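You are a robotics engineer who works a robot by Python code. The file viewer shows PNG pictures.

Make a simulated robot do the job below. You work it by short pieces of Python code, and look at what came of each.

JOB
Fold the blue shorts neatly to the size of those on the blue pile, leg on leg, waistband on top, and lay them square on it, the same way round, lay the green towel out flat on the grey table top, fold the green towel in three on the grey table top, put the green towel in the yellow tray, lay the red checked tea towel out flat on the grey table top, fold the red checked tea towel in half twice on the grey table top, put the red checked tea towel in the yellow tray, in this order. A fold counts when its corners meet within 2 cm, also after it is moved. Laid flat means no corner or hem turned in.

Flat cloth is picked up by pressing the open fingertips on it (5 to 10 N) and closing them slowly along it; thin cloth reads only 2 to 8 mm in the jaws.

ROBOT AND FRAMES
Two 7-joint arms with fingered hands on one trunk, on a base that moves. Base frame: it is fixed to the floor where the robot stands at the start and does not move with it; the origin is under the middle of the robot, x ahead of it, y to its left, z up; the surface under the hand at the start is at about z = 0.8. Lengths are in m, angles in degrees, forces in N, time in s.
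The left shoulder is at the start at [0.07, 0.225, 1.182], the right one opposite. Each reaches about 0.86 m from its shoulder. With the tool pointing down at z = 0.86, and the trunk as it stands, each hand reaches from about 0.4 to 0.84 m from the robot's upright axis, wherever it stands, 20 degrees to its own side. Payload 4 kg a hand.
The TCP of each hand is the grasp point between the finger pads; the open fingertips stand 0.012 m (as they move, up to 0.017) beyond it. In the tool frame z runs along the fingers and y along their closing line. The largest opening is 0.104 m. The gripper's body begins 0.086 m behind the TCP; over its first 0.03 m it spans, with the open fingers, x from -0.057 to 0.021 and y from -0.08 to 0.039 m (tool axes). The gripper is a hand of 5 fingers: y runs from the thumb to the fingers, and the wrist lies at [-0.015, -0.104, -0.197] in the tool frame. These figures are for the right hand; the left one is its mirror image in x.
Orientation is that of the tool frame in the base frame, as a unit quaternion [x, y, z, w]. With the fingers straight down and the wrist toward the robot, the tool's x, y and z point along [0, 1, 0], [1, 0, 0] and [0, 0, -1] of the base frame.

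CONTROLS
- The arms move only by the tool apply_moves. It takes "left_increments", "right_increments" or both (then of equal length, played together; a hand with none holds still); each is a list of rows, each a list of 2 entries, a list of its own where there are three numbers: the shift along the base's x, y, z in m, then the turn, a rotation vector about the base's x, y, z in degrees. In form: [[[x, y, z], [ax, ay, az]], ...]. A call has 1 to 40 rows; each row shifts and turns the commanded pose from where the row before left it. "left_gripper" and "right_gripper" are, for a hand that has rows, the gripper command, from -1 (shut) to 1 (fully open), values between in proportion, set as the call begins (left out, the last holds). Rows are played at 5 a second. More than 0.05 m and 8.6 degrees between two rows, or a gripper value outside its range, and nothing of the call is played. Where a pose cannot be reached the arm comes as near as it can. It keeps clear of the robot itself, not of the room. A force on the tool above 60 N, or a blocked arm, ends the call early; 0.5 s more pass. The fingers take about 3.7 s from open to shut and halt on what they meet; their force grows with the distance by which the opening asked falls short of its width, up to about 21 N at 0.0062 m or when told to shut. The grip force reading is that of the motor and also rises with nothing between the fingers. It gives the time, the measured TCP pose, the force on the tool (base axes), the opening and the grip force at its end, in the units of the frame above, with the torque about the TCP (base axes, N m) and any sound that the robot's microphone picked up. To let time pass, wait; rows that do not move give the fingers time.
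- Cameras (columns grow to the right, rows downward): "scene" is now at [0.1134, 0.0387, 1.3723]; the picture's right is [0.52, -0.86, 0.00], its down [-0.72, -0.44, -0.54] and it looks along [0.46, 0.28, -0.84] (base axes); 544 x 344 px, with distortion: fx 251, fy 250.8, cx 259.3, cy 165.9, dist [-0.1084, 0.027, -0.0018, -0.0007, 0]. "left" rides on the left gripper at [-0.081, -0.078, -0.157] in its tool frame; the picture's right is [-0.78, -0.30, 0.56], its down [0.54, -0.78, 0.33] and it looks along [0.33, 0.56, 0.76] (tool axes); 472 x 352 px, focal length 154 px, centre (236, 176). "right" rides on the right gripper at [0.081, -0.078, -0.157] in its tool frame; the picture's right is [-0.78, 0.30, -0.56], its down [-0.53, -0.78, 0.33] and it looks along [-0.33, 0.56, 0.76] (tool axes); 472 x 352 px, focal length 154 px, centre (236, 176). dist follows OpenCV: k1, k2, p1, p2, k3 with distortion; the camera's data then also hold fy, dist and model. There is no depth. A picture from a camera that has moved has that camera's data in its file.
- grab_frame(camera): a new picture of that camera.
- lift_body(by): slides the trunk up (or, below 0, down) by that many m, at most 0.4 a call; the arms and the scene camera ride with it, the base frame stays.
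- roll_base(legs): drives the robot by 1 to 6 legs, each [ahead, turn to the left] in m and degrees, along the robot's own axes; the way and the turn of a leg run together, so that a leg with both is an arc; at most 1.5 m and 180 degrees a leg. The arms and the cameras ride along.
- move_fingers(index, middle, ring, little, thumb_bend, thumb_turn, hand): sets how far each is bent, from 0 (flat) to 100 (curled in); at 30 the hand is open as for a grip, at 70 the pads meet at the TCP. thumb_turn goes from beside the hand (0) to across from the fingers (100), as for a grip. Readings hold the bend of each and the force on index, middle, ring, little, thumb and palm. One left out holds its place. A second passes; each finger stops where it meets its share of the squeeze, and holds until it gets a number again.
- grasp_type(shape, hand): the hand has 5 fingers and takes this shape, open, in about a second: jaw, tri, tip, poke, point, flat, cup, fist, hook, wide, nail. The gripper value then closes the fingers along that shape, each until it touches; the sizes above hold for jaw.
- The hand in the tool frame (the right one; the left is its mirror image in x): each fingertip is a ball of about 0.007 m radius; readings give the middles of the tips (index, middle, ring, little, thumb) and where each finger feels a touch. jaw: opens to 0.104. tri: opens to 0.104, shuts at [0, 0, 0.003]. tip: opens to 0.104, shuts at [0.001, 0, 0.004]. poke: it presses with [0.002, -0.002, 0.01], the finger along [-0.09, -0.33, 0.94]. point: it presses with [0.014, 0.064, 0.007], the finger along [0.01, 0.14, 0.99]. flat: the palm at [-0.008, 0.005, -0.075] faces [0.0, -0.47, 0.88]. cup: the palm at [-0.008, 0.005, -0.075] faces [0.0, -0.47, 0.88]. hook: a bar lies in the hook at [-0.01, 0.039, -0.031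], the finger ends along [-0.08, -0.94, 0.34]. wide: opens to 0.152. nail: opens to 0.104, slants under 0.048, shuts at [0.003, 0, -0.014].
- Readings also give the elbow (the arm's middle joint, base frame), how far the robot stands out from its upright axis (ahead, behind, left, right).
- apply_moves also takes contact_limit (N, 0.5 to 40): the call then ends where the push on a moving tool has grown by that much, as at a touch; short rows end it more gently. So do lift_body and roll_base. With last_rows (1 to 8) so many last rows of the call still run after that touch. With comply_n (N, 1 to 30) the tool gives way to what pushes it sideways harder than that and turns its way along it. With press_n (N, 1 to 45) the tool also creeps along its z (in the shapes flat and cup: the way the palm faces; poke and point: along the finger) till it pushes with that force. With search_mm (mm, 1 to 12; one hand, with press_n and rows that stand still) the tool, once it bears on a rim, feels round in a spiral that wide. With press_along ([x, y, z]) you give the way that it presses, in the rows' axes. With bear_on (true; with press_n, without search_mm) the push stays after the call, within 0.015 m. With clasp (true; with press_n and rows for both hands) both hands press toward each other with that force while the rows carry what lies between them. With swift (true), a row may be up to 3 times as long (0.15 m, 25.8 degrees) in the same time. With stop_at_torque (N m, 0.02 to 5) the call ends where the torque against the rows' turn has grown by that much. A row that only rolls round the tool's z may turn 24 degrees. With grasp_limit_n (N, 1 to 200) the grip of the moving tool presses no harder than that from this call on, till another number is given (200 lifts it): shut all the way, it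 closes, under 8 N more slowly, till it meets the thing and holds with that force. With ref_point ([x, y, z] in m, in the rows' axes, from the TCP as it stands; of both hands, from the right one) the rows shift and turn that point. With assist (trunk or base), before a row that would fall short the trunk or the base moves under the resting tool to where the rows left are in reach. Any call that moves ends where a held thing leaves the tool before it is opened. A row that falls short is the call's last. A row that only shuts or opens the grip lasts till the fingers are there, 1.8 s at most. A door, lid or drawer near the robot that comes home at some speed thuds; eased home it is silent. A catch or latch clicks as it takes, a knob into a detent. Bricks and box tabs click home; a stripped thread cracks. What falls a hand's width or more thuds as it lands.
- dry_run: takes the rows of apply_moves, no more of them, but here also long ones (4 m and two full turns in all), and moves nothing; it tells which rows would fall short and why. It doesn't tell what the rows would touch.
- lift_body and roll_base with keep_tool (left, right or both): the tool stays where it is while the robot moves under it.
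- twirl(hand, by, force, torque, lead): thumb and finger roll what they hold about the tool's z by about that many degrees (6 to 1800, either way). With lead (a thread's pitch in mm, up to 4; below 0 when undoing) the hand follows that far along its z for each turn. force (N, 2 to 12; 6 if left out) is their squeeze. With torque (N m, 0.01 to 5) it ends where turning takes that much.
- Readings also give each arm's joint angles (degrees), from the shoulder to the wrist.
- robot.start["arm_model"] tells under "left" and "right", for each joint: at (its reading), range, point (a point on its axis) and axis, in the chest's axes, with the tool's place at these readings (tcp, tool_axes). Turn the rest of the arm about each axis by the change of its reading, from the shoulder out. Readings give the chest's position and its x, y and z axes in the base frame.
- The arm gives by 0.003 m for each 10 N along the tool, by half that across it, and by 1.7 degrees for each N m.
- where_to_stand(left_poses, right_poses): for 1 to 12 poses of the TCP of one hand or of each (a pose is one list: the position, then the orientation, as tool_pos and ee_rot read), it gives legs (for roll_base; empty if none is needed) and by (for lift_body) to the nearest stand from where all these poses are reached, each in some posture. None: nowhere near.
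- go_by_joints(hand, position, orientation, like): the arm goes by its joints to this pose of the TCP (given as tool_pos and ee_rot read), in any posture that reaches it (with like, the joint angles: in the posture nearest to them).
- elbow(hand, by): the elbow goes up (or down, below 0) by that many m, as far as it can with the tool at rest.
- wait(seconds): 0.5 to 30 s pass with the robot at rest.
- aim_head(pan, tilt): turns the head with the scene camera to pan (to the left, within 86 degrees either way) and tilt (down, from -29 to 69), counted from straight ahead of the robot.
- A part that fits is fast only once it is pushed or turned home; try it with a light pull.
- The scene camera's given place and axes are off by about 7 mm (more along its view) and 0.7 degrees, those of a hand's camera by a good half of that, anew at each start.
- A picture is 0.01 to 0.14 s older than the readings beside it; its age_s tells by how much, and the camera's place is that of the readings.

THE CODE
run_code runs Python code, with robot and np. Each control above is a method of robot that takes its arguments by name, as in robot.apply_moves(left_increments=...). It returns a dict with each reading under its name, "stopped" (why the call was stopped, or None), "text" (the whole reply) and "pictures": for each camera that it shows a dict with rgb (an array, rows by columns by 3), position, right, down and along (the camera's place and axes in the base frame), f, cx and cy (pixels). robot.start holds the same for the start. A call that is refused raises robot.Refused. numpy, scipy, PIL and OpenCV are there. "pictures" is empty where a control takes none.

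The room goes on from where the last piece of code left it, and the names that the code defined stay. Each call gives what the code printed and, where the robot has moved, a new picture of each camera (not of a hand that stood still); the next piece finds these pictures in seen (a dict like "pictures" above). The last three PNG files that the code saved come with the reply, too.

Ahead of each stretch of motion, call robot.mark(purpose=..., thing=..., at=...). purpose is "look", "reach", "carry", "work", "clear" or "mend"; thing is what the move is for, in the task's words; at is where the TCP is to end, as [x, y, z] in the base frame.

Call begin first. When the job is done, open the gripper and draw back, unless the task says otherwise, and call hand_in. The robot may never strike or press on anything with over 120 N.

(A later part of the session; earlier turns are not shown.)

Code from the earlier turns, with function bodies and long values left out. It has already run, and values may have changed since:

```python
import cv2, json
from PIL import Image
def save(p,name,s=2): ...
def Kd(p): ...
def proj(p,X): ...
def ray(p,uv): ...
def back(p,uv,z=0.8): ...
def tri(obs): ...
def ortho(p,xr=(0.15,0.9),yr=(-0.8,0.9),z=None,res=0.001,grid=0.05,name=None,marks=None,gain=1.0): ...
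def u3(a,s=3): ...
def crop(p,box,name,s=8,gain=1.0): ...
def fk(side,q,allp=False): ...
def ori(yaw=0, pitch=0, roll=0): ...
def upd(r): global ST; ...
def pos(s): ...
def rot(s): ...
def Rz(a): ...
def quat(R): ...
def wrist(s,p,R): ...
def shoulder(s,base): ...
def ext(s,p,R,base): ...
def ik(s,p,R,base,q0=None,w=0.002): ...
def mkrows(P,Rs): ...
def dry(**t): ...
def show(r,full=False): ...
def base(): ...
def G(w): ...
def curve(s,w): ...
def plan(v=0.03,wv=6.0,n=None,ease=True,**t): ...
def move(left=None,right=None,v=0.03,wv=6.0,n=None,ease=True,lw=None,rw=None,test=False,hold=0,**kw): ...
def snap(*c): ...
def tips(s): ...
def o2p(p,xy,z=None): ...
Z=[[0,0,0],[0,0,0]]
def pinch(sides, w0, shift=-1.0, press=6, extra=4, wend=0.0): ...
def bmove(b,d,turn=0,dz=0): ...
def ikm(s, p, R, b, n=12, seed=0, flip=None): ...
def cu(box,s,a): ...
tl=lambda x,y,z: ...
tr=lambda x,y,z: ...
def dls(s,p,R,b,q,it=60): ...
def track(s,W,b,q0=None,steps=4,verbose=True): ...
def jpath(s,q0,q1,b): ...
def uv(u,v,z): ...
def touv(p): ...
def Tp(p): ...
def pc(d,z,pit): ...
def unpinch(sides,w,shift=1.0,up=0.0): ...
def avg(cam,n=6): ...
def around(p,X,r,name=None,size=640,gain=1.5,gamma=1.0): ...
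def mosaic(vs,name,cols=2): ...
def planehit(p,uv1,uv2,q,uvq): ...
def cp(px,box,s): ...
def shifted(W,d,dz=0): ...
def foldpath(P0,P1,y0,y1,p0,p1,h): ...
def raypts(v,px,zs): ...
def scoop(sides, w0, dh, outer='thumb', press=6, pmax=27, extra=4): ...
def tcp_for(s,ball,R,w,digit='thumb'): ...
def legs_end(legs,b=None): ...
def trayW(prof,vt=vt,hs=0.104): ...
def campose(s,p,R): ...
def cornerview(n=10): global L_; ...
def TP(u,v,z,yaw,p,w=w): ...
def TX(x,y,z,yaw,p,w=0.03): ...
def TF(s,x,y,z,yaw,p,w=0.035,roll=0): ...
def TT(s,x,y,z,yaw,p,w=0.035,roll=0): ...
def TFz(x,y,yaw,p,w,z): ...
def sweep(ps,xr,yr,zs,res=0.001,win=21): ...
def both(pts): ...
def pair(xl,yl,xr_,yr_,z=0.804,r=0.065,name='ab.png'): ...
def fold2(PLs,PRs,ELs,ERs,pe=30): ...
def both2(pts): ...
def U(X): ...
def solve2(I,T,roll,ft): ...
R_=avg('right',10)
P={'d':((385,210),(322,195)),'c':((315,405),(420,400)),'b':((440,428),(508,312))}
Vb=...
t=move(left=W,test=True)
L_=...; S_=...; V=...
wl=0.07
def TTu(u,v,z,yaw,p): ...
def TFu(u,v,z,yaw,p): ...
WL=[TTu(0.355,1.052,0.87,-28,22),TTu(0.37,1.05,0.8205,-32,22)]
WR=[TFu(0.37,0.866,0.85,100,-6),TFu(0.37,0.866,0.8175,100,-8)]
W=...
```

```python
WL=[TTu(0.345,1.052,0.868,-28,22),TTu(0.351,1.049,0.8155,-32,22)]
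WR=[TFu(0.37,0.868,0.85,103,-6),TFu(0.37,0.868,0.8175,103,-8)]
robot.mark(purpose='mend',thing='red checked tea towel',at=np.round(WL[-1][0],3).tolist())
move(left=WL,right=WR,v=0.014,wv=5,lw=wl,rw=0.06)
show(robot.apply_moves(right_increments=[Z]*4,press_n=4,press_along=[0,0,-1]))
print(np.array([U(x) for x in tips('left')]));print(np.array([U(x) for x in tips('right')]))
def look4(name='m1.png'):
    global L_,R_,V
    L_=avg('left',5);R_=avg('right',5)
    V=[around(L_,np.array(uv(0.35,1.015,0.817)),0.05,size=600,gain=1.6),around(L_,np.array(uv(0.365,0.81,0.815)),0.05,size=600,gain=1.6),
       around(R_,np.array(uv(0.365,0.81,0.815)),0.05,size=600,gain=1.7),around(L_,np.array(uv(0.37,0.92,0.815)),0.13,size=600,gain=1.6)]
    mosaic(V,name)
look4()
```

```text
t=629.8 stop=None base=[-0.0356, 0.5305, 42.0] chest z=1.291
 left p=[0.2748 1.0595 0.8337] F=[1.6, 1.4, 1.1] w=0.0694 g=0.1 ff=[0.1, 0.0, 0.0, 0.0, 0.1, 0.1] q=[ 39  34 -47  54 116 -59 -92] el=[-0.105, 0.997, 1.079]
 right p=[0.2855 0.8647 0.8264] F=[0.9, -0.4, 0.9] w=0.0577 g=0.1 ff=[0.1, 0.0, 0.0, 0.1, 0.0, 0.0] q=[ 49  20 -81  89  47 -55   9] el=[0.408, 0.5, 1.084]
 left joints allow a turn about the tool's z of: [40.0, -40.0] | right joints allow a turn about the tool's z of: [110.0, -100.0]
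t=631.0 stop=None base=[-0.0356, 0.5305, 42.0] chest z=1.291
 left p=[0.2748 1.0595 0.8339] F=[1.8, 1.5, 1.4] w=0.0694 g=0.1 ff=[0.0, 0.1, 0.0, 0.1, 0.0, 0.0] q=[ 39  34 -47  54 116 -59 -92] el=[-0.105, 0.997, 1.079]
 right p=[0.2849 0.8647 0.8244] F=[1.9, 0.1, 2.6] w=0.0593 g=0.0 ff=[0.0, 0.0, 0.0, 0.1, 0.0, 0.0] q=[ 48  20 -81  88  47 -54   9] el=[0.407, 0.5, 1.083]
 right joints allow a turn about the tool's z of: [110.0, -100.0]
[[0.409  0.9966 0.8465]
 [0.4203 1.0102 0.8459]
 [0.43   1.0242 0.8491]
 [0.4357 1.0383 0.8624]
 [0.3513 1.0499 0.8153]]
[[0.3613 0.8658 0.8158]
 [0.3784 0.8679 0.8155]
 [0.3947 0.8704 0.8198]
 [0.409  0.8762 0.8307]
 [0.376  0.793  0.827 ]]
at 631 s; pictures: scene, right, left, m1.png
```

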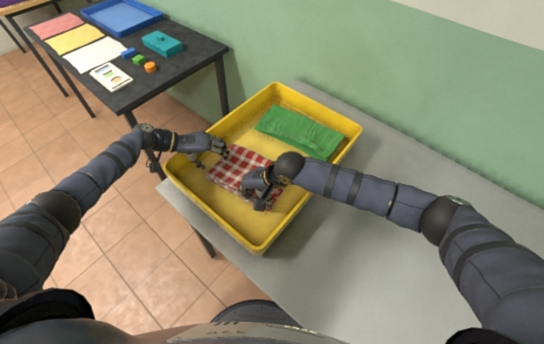

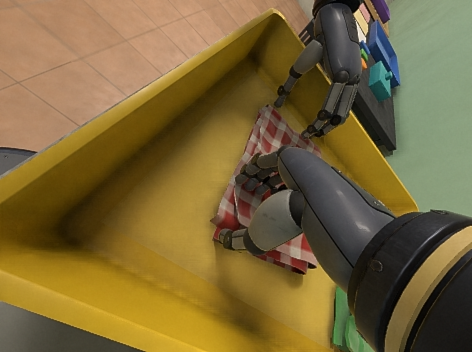

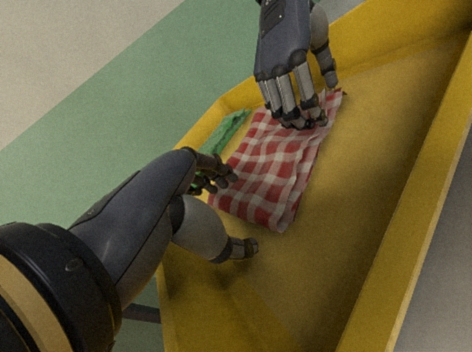

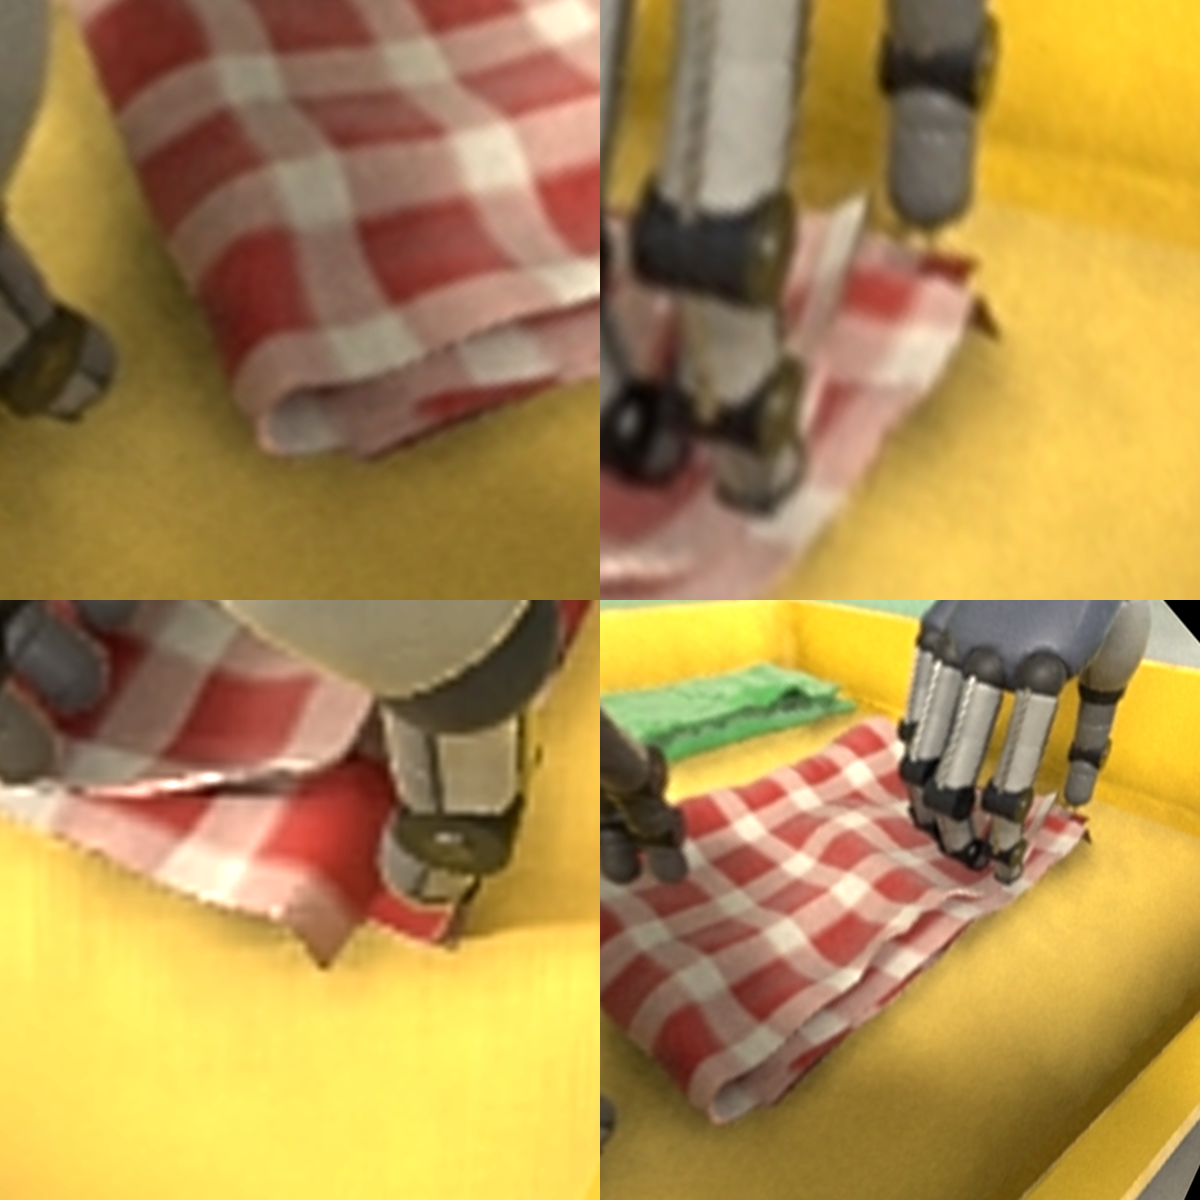

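```python
look4()
print(pos('left'),pos('right'))
for s in ('left','right'):
    print(s,[np.round(U(t),4) for t in tips(s)])
```

```text
[0.2748 1.0595 0.8339] [0.2849 0.8647 0.8244]
left [array([0.409 , 0.9966, 0.8465]), array([0.4203, 1.0102, 0.8459]), array([0.43  , 1.0242, 0.8491]), array([0.4357, 1.0383, 0.8624]), array([0.3513, 1.0499, 0.8153])]
right [array([0.3613, 0.8658, 0.8158]), array([0.3784, 0.8679, 0.8155]), array([0.3947, 0.8704, 0.8198]), array([0.409 , 0.8762, 0.8307]), array([0.376, 0.793, 0.827])]
at 631 s; pictures: m1.png
```

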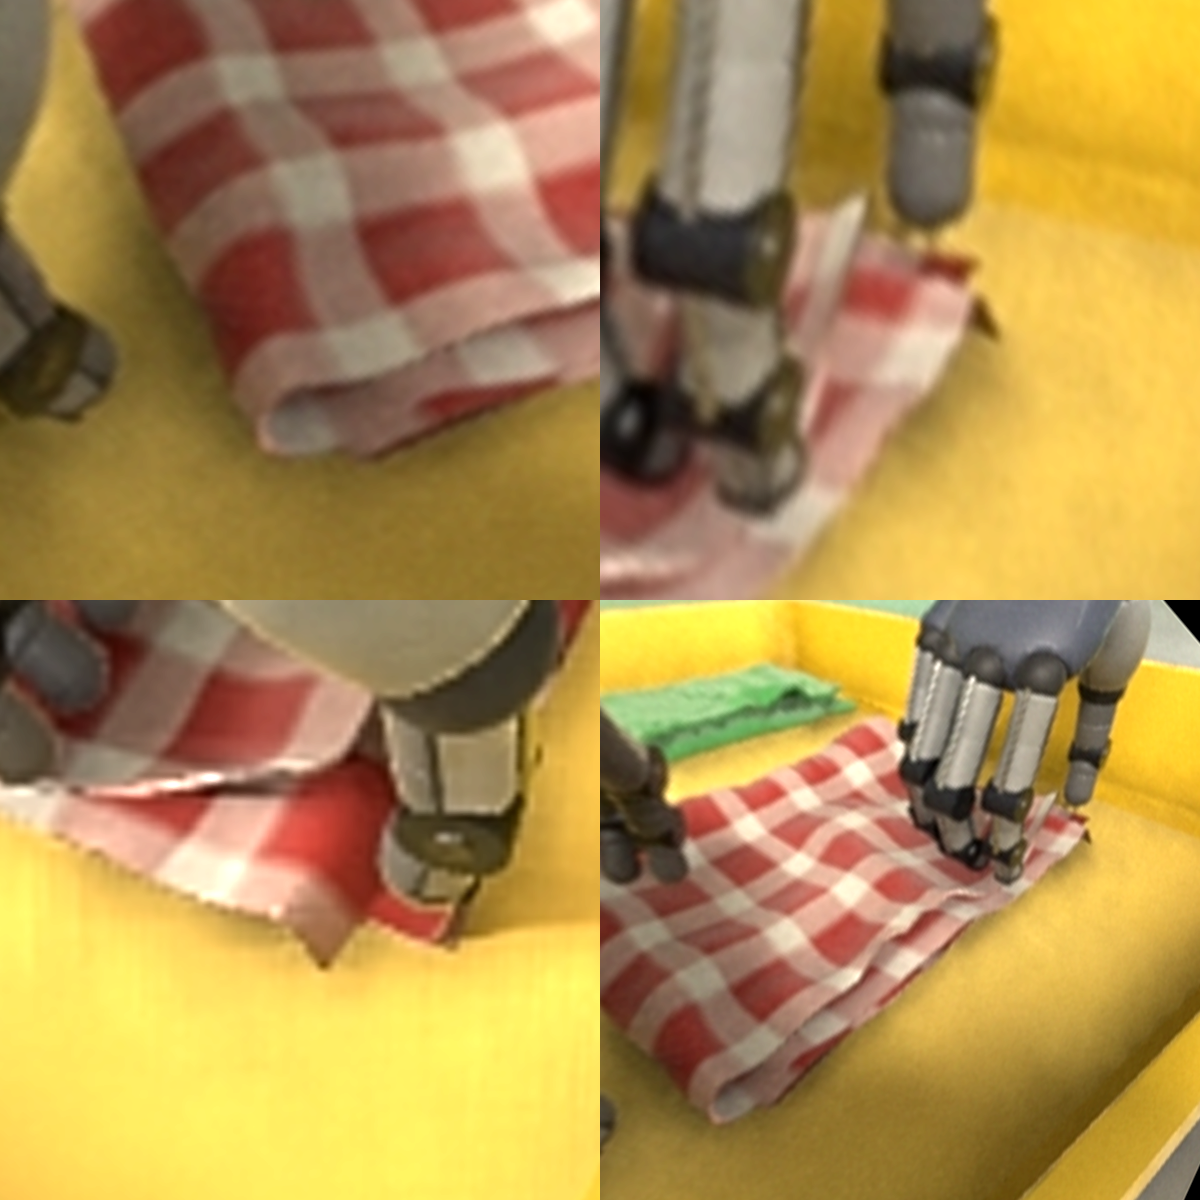

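```python
W=[TTu(0.353,1.027,0.8155,-32,22),TTu(0.355,1.018,0.8205,-32,22),TTu(0.357,1.008,0.8205,-32,22)]
robot.mark(purpose='mend',thing='red checked tea towel',at=[float(x) for x in W[-1][0]])
move(left=W,v=0.008,hold=1)
look4()
print([np.round(U(t),4) for t in tips('left')])
```

```text
t=632.9 stop=None base=[-0.0356, 0.5305, 42.0] chest z=1.291
 left p=[0.2852 1.0186 0.8387] F=[0.1, 0.5, 0.7] w=0.0694 g=0.0 ff=[0.0, 0.1, 0.1, 0.0, 0.0, 0.0] q=[ 37  36 -51  65 114 -52 -85] el=[-0.12, 0.997, 1.077]
 right p=[0.2849 0.8645 0.8243] F=[1.7, 0.0, 2.5] w=0.0601 g=0.0 ff=[0.0, 0.1, 0.1, 0.0, 0.0, 0.0] q=[ 48  20 -81  89  47 -54   9] el=[0.407, 0.5, 1.083]
 left joints allow a turn about the tool's z of: [100.0, -30.0]
[array([0.4151, 0.9546, 0.8509]), array([0.4264, 0.9681, 0.8503]), array([0.4363, 0.9821, 0.8535]), array([0.4421, 0.996 , 0.867 ]), array([0.3574, 1.0084, 0.8205])]
at 633 s; pictures: scene, left, m1.png
```

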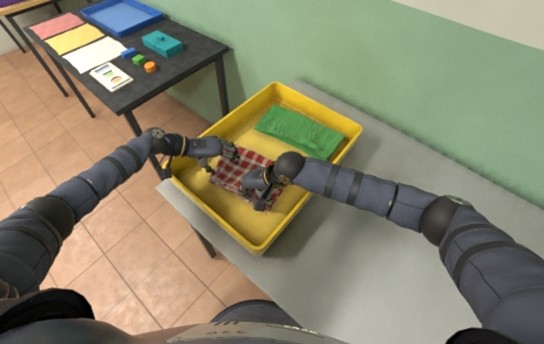

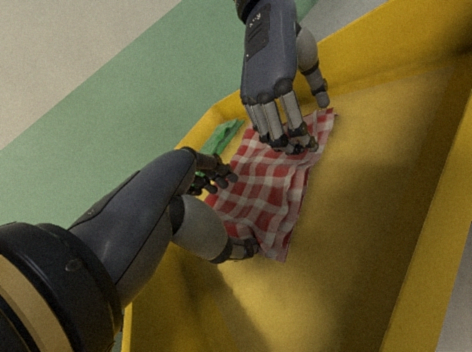

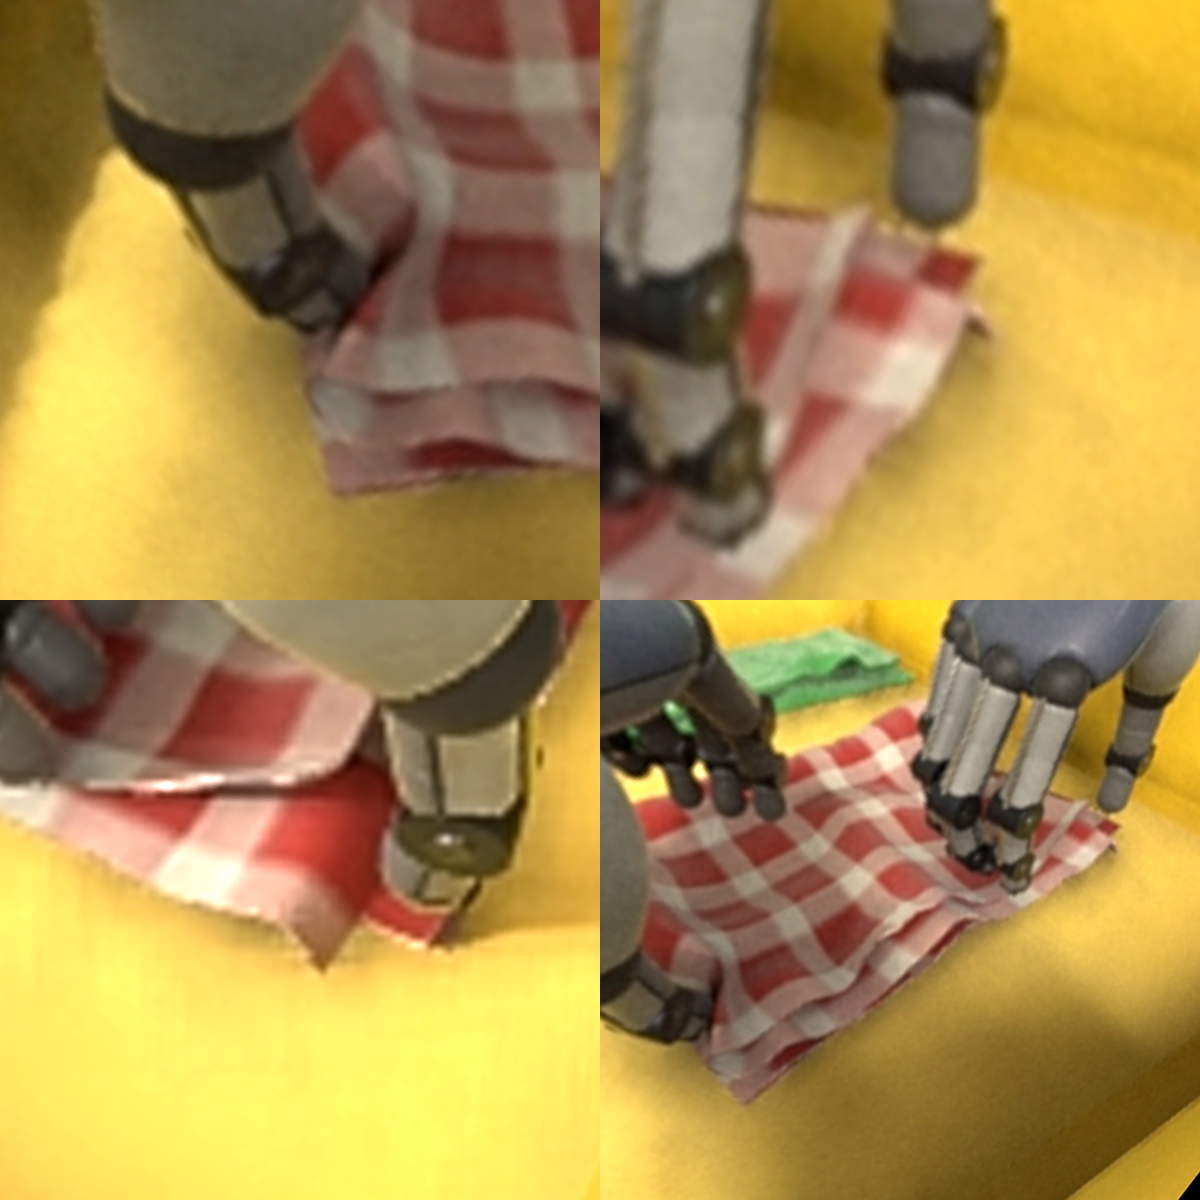

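```python
L_=avg('left',8)
X=np.array(uv(0.35,1.01,0.813))
v=around(L_,X,0.04,size=900,gain=1.9)
im=v['rgb'].copy()
def mk(im,v,P,c=(0,255,255),r=4,t=None):
    q=proj(v,np.array(P))[0]; cv2.circle(im,(int(q[0]),int(q[1])),r,c,1 if r>5 else -1)
    if t: cv2.putText(im,t,(int(q[0])+5,int(q[1])-5),0,0.45,c,1,cv2.LINE_AA)
th=tips('left')[4]
mk(im,v,th,r=int(0.007/0.08*900))
mk(im,v,[th[0],th[1],0.809],c=(0,255,0),t='foot')
for u_ in (0.33,0.34,0.35,0.36,0.37):
    for v_ in (0.99,1.0,1.01,1.02):
        mk(im,v,uv(u_,v_,0.809),c=(255,255,0),r=2,t='%.0f,%.0f'%(u_*100,v_*100))
Image.fromarray(im).save('z.png')
```

```text
at 633 s; pictures: z.png
```

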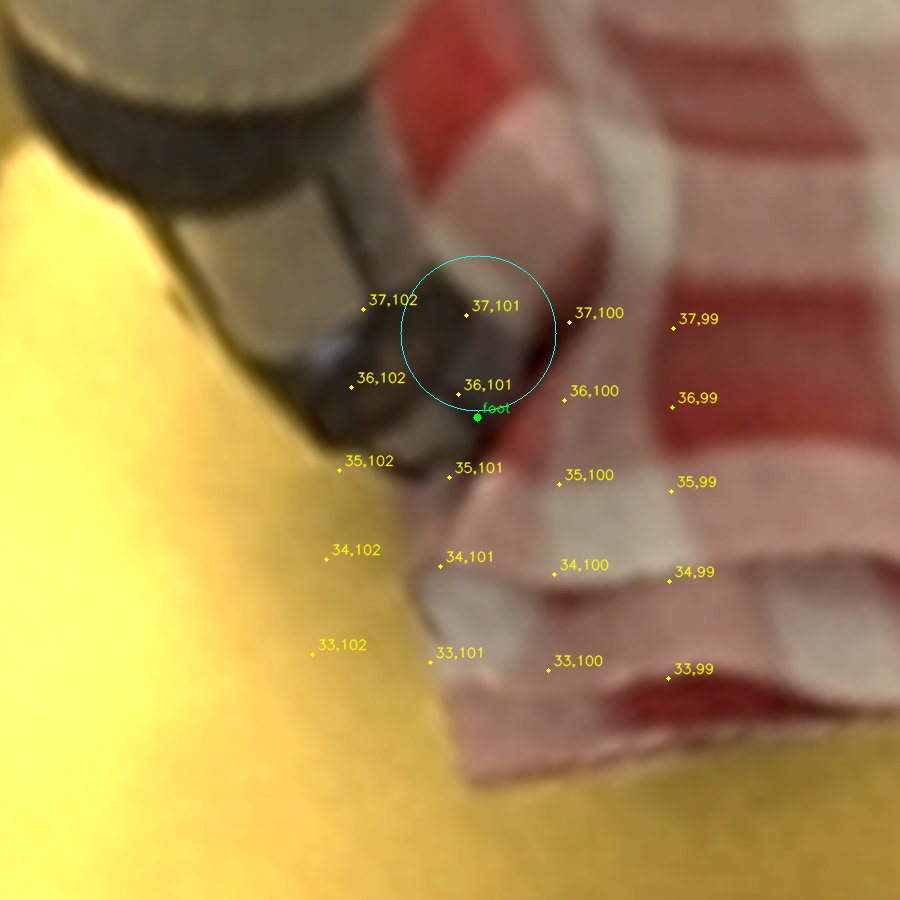

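```python
W=[TTu(0.3575,1.009,0.8150,-32,22)]
robot.mark(purpose='mend',thing='red checked tea towel',at=[float(x) for x in W[-1][0]])
move(left=W,n=3,ease=False)
r=show(robot.apply_moves(left_increments=[[[0,0,0],[0,0,0]]]*5,press_n=6,press_along=[0,0,-1]))
look4()
print([np.round(U(t),4) for t in tips('left')])
```

```text
t=634.0 stop=None base=[-0.0356, 0.5305, 42.0] chest z=1.291
 left p=[0.2852 1.0204 0.8333] F=[-0.4, 0.1, 1.7] w=0.0694 g=0.2 ff=[0.0, 0.0, 0.0, 0.0, 0.0, 0.0] q=[ 37  35 -51  63 114 -52 -86] el=[-0.117, 0.995, 1.075]
 right p=[0.285  0.8647 0.8245] F=[1.8, 0.2, 2.9] w=0.0598 g=0.0 ff=[0.0, 0.1, 0.0, 0.1, 0.1, 0.0] q=[ 49  20 -81  89  47 -54   9] el=[0.407, 0.5, 1.083]
 left joints allow a turn about the tool's z of: [100.0, -30.0]
t=635.3 stop=None base=[-0.0356, 0.5305, 42.0] chest z=1.291
 left p=[0.2848 1.0214 0.8319] F=[0.1, -0.1, 6.0] w=0.0689 g=0.0 ff=[0.1, 0.0, 0.0, 0.0, 0.1, 0.0] q=[ 37  35 -51  62 115 -52 -87] el=[-0.116, 0.994, 1.074]
 right p=[0.2847 0.8644 0.8244] F=[2.0, 0.3, 2.5] w=0.0601 g=0.0 ff=[0.0, 0.1, 0.1, 0.1, 0.1, 0.0] q=[ 48  20 -81  89  47 -54   9] el=[0.407, 0.5, 1.083]
 left joints allow a turn about the tool's z of: [90.0, -30.0]
[array([0.4149, 0.9575, 0.8443]), array([0.4263, 0.971 , 0.8437]), array([0.4361, 0.985 , 0.8469]), array([0.4419, 0.999 , 0.8603]), array([0.3579, 1.01  , 0.8128])]
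at 635 s; pictures: scene, left, m1.png
```

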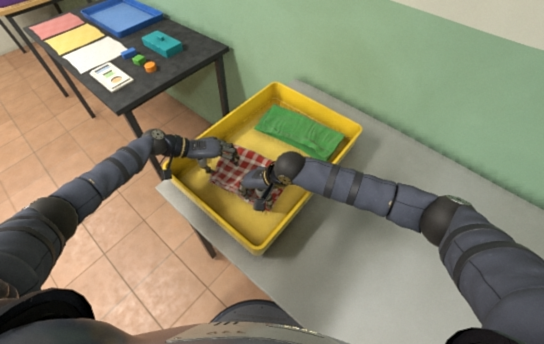

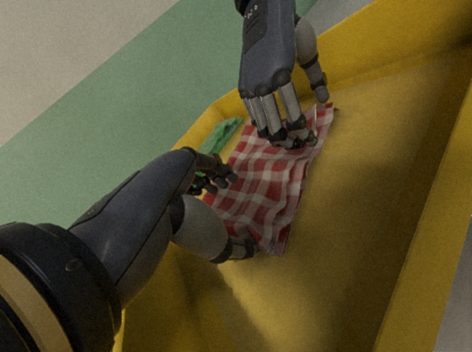

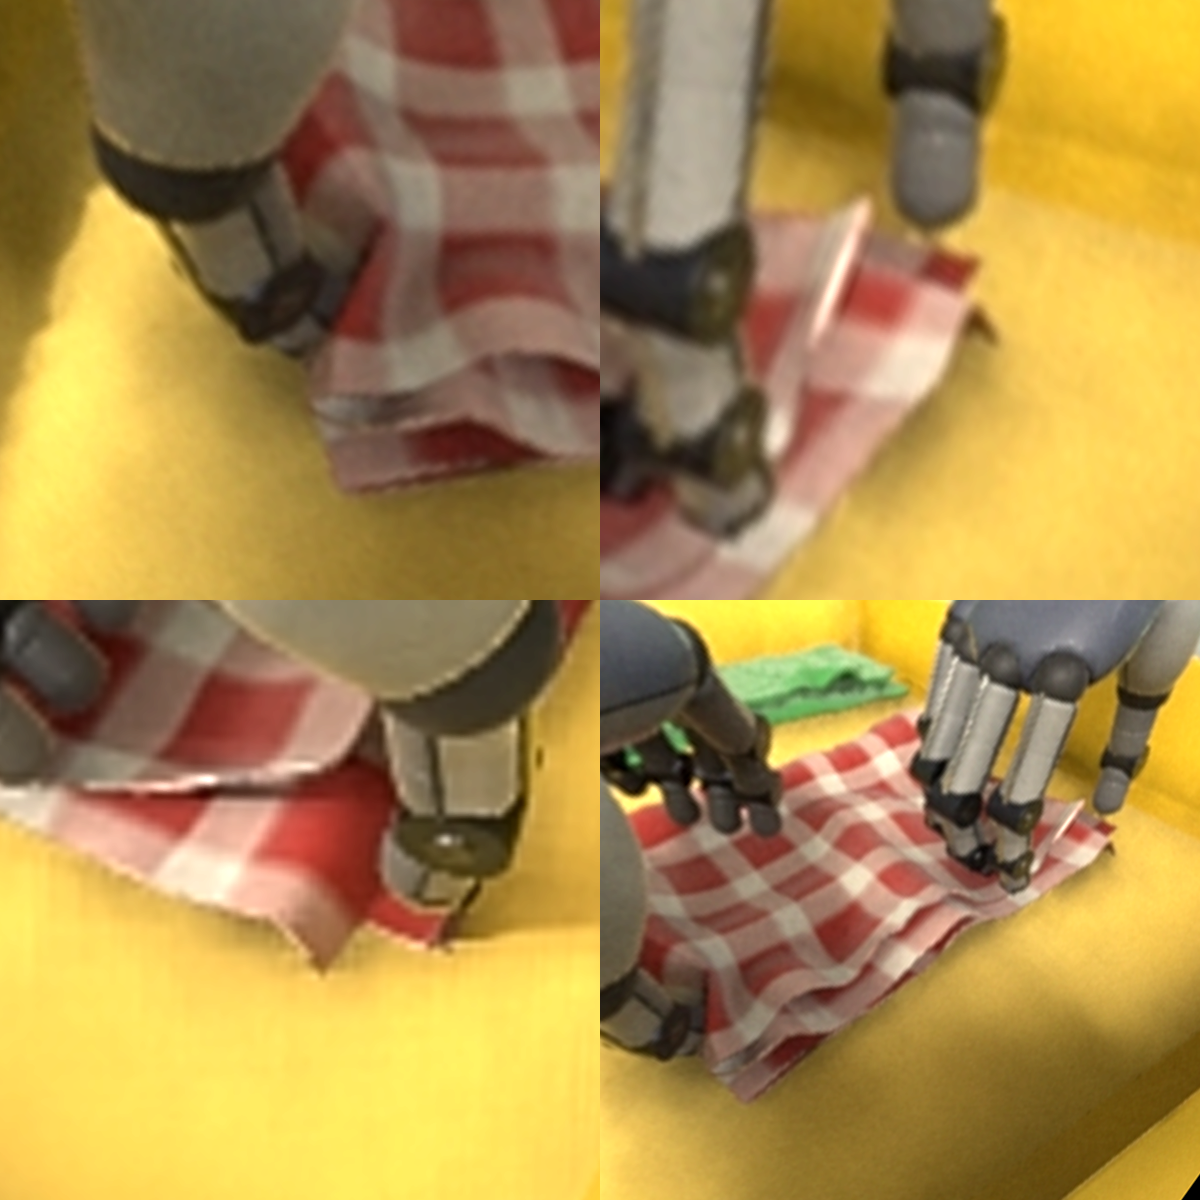

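```python
Lb,Rb=L_,R_
def duv(du,dv): return np.array(uv(du,dv,0))-np.array(uv(0,0,0))
d=duv(0.3,-0.95); d/=np.linalg.norm(d)
robot.mark(purpose='mend',thing='red checked tea towel',at=[float(x) for x in pos('right')+d*0.008])
r=show(robot.apply_moves(right_increments=[[list(d*0.002),[0,0,0]]]*4+[[[0,0,0],[0,0,0]]],press_n=3,press_along=[0,0,-1]))
look4()
print([np.round(U(t),4) for t in tips('right')])
```

```text
t=636.8 stop=None base=[-0.0356, 0.5305, 42.0] chest z=1.291
 left p=[0.285  1.0211 0.832 ] F=[0.2, -0.4, 6.9] w=0.0692 g=0.0 ff=[0.1, 0.0, 0.1, 0.0, 0.3, 0.0] q=[ 37  35 -51  62 115 -52 -87] el=[-0.116, 0.994, 1.074]
 right p=[0.2878 0.8575 0.8243] F=[0.5, 2.1, 2.3] w=0.0598 g=0.0 ff=[0.0, 0.1, 0.1, 0.1, 0.0, 0.0] q=[ 48  21 -81  90  47 -54   8] el=[0.41, 0.4929, 1.083]
 right joints allow a turn about the tool's z of: [110.0, -100.0]
[array([0.3634, 0.8583, 0.8154]), array([0.3806, 0.8605, 0.8154]), array([0.3968, 0.8629, 0.8198]), array([0.4111, 0.8687, 0.8306]), array([0.3782, 0.7856, 0.8268])]
at 637 s; pictures: scene, right, m1.png
```

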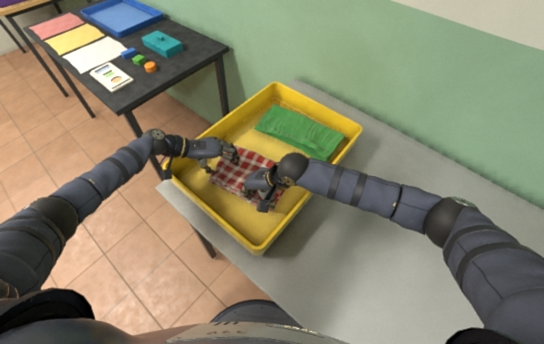

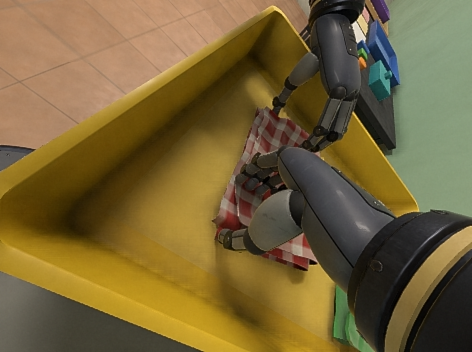

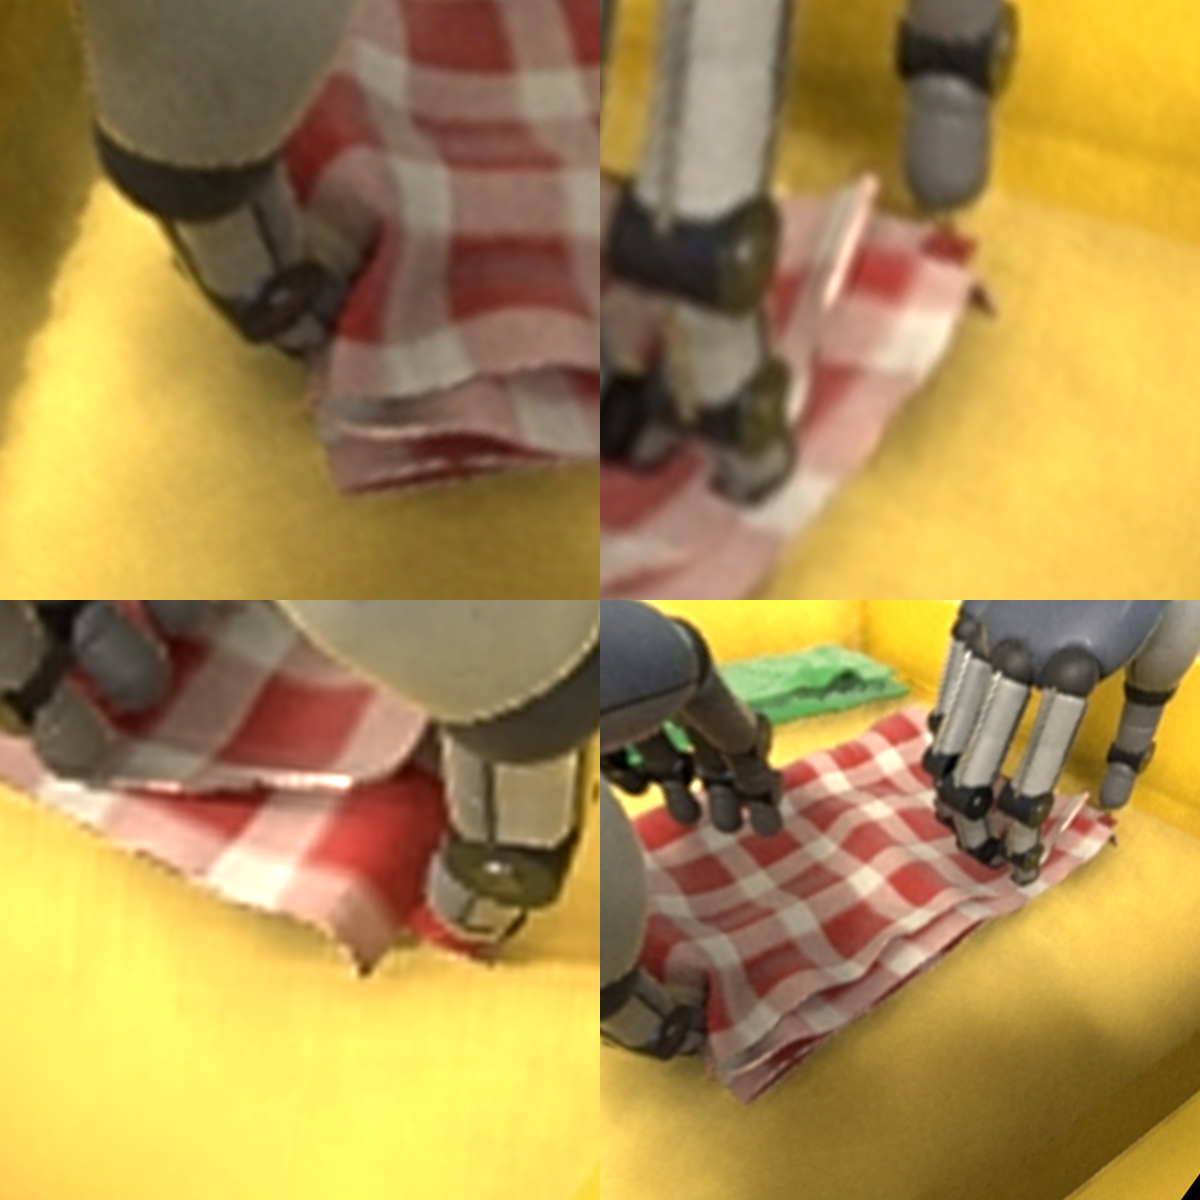

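```python
Lb,Rb=L_,R_
robot.mark(purpose='mend',thing='red checked tea towel',at=[float(x) for x in pos('right')+d*0.008])
r=show(robot.apply_moves(right_increments=[[list(d*0.002),[0,0,0]]]*4+[[[0,0,0],[0,0,0]]],press_n=3,press_along=[0,0,-1]))
look4()
print([np.round(U(t),4) for t in tips('right')])
```

```text
t=638.1 stop=None base=[-0.0356, 0.5305, 42.0] chest z=1.291
 left p=[0.2853 1.0209 0.8324] F=[0.5, -1.3, 6.4] w=0.0710 g=0.1 ff=[0.1, 0.0, 0.0, 0.0, 0.2, 0.0] q=[ 37  35 -51  63 115 -52 -87] el=[-0.116, 0.994, 1.074]
 right p=[0.2907 0.8502 0.8241] F=[-0.6, 2.1, 1.7] w=0.0603 g=0.0 ff=[0.0, 0.0, 0.0, 0.1, 0.0, 0.0] q=[ 48  22 -81  91  47 -54   8] el=[0.412, 0.485, 1.083]
 right joints allow a turn about the tool's z of: [110.0, -110.0]
[array([0.3656, 0.8507, 0.8152]), array([0.3827, 0.853 , 0.8153]), array([0.399 , 0.8554, 0.8197]), array([0.4133, 0.8611, 0.8305]), array([0.3803, 0.778 , 0.8265])]
at 638 s; pictures: scene, right, m1.png
```

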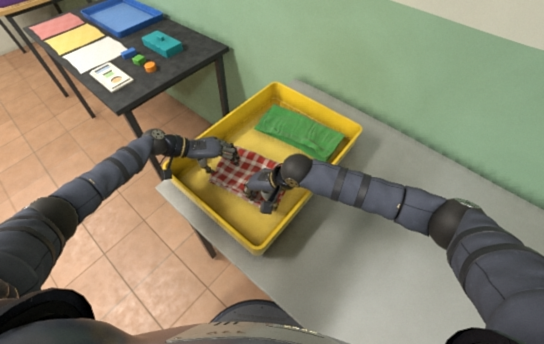

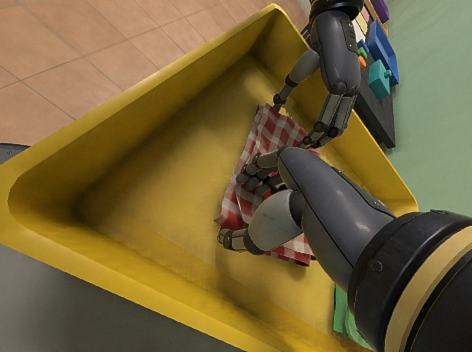

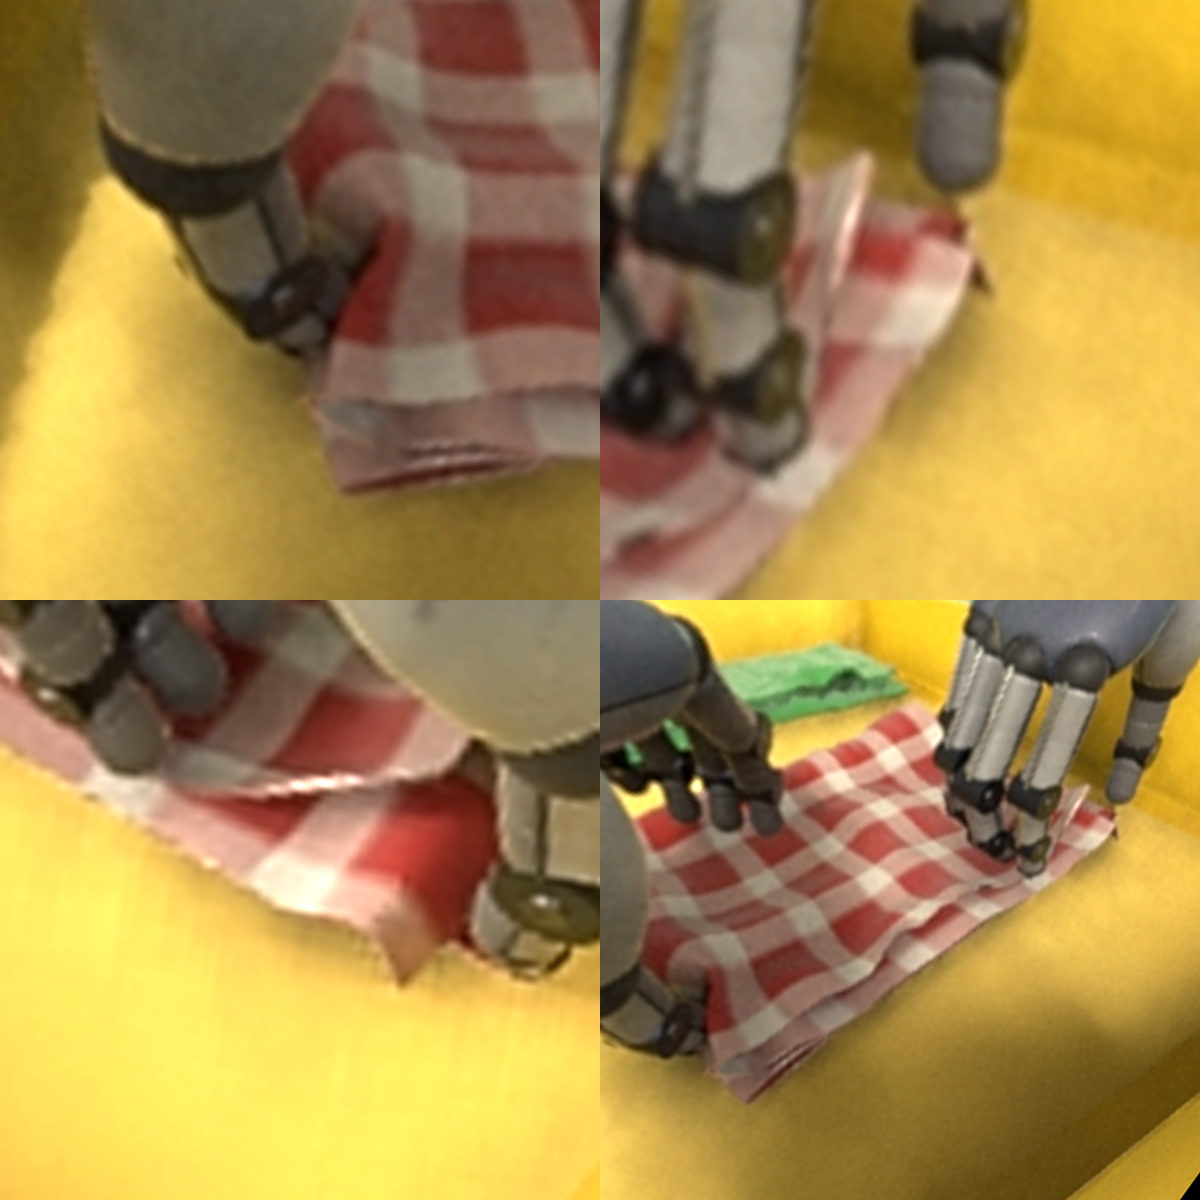

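```python
Xc=np.array(uv(0.372,0.782,0.815))
L_=avg('left',10);R_=avg('right',10)
V=[around(Lb,Xc,0.035,size=600,gain=1.6),around(L_,Xc,0.035,size=600,gain=1.6),around(Rb,Xc,0.035,size=600,gain=1.5),around(R_,Xc,0.035,size=600,gain=1.5)]
mosaic(V,'m1.png')
```

```text
at 638 s; pictures: m1.png
```

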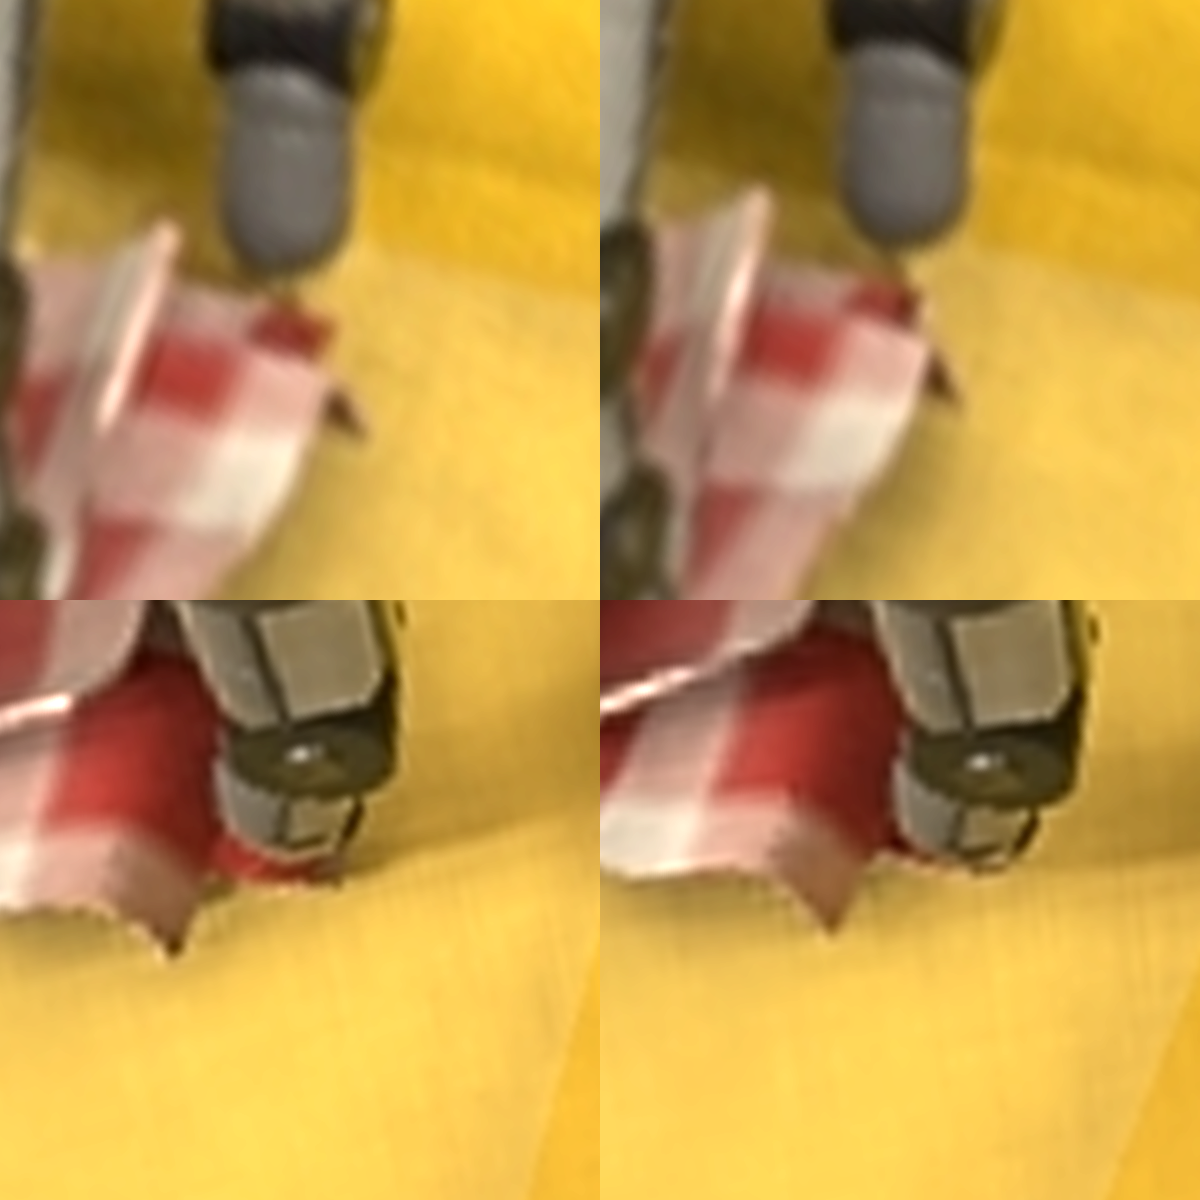

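```python
Lb,Rb=L_,R_
robot.mark(purpose='mend',thing='red checked tea towel',at=[float(x) for x in pos('right')+d*0.007])
r=show(robot.apply_moves(right_increments=[[list(d*0.00175),[0,0,0]]]*4+[[[0,0,0],[0,0,0]]],press_n=3,press_along=[0,0,-1]))
look4()
print([np.round(U(t),4) for t in tips('right')])
V2=[around(Lb,Xc,0.035,size=600,gain=1.6),around(L_,Xc,0.035,size=600,gain=1.6),around(Rb,Xc,0.035,size=600,gain=1.5),around(R_,Xc,0.035,size=600,gain=1.5)]
mosaic(V2,'m2.png')
```

```text
t=639.6 stop=None base=[-0.0356, 0.5305, 42.0] chest z=1.291
 left p=[0.2855 1.0208 0.8325] F=[0.7, -0.2, 7.5] w=0.0723 g=0.1 ff=[0.0, 0.0, 0.1, 0.0, 0.3, 0.0] q=[ 37  35 -51  62 115 -52 -87] el=[-0.115, 0.994, 1.074]
 right p=[0.2938 0.844  0.8239] F=[-0.2, 2.1, 2.9] w=0.0585 g=0.0 ff=[0.1, 0.0, 0.0, 0.0, 0.0, 0.1] q=[ 48  23 -81  92  47 -54   8] el=[0.415, 0.479, 1.084]
 right joints allow a turn about the tool's z of: [110.0, -110.0]
[array([0.3678, 0.8434, 0.8158]), array([0.3853, 0.8459, 0.8147]), array([0.4014, 0.8489, 0.8195]), array([0.4157, 0.8546, 0.8303]), array([0.3827, 0.7715, 0.8263])]
at 640 s; pictures: scene, right, m1.png, m2.png
```

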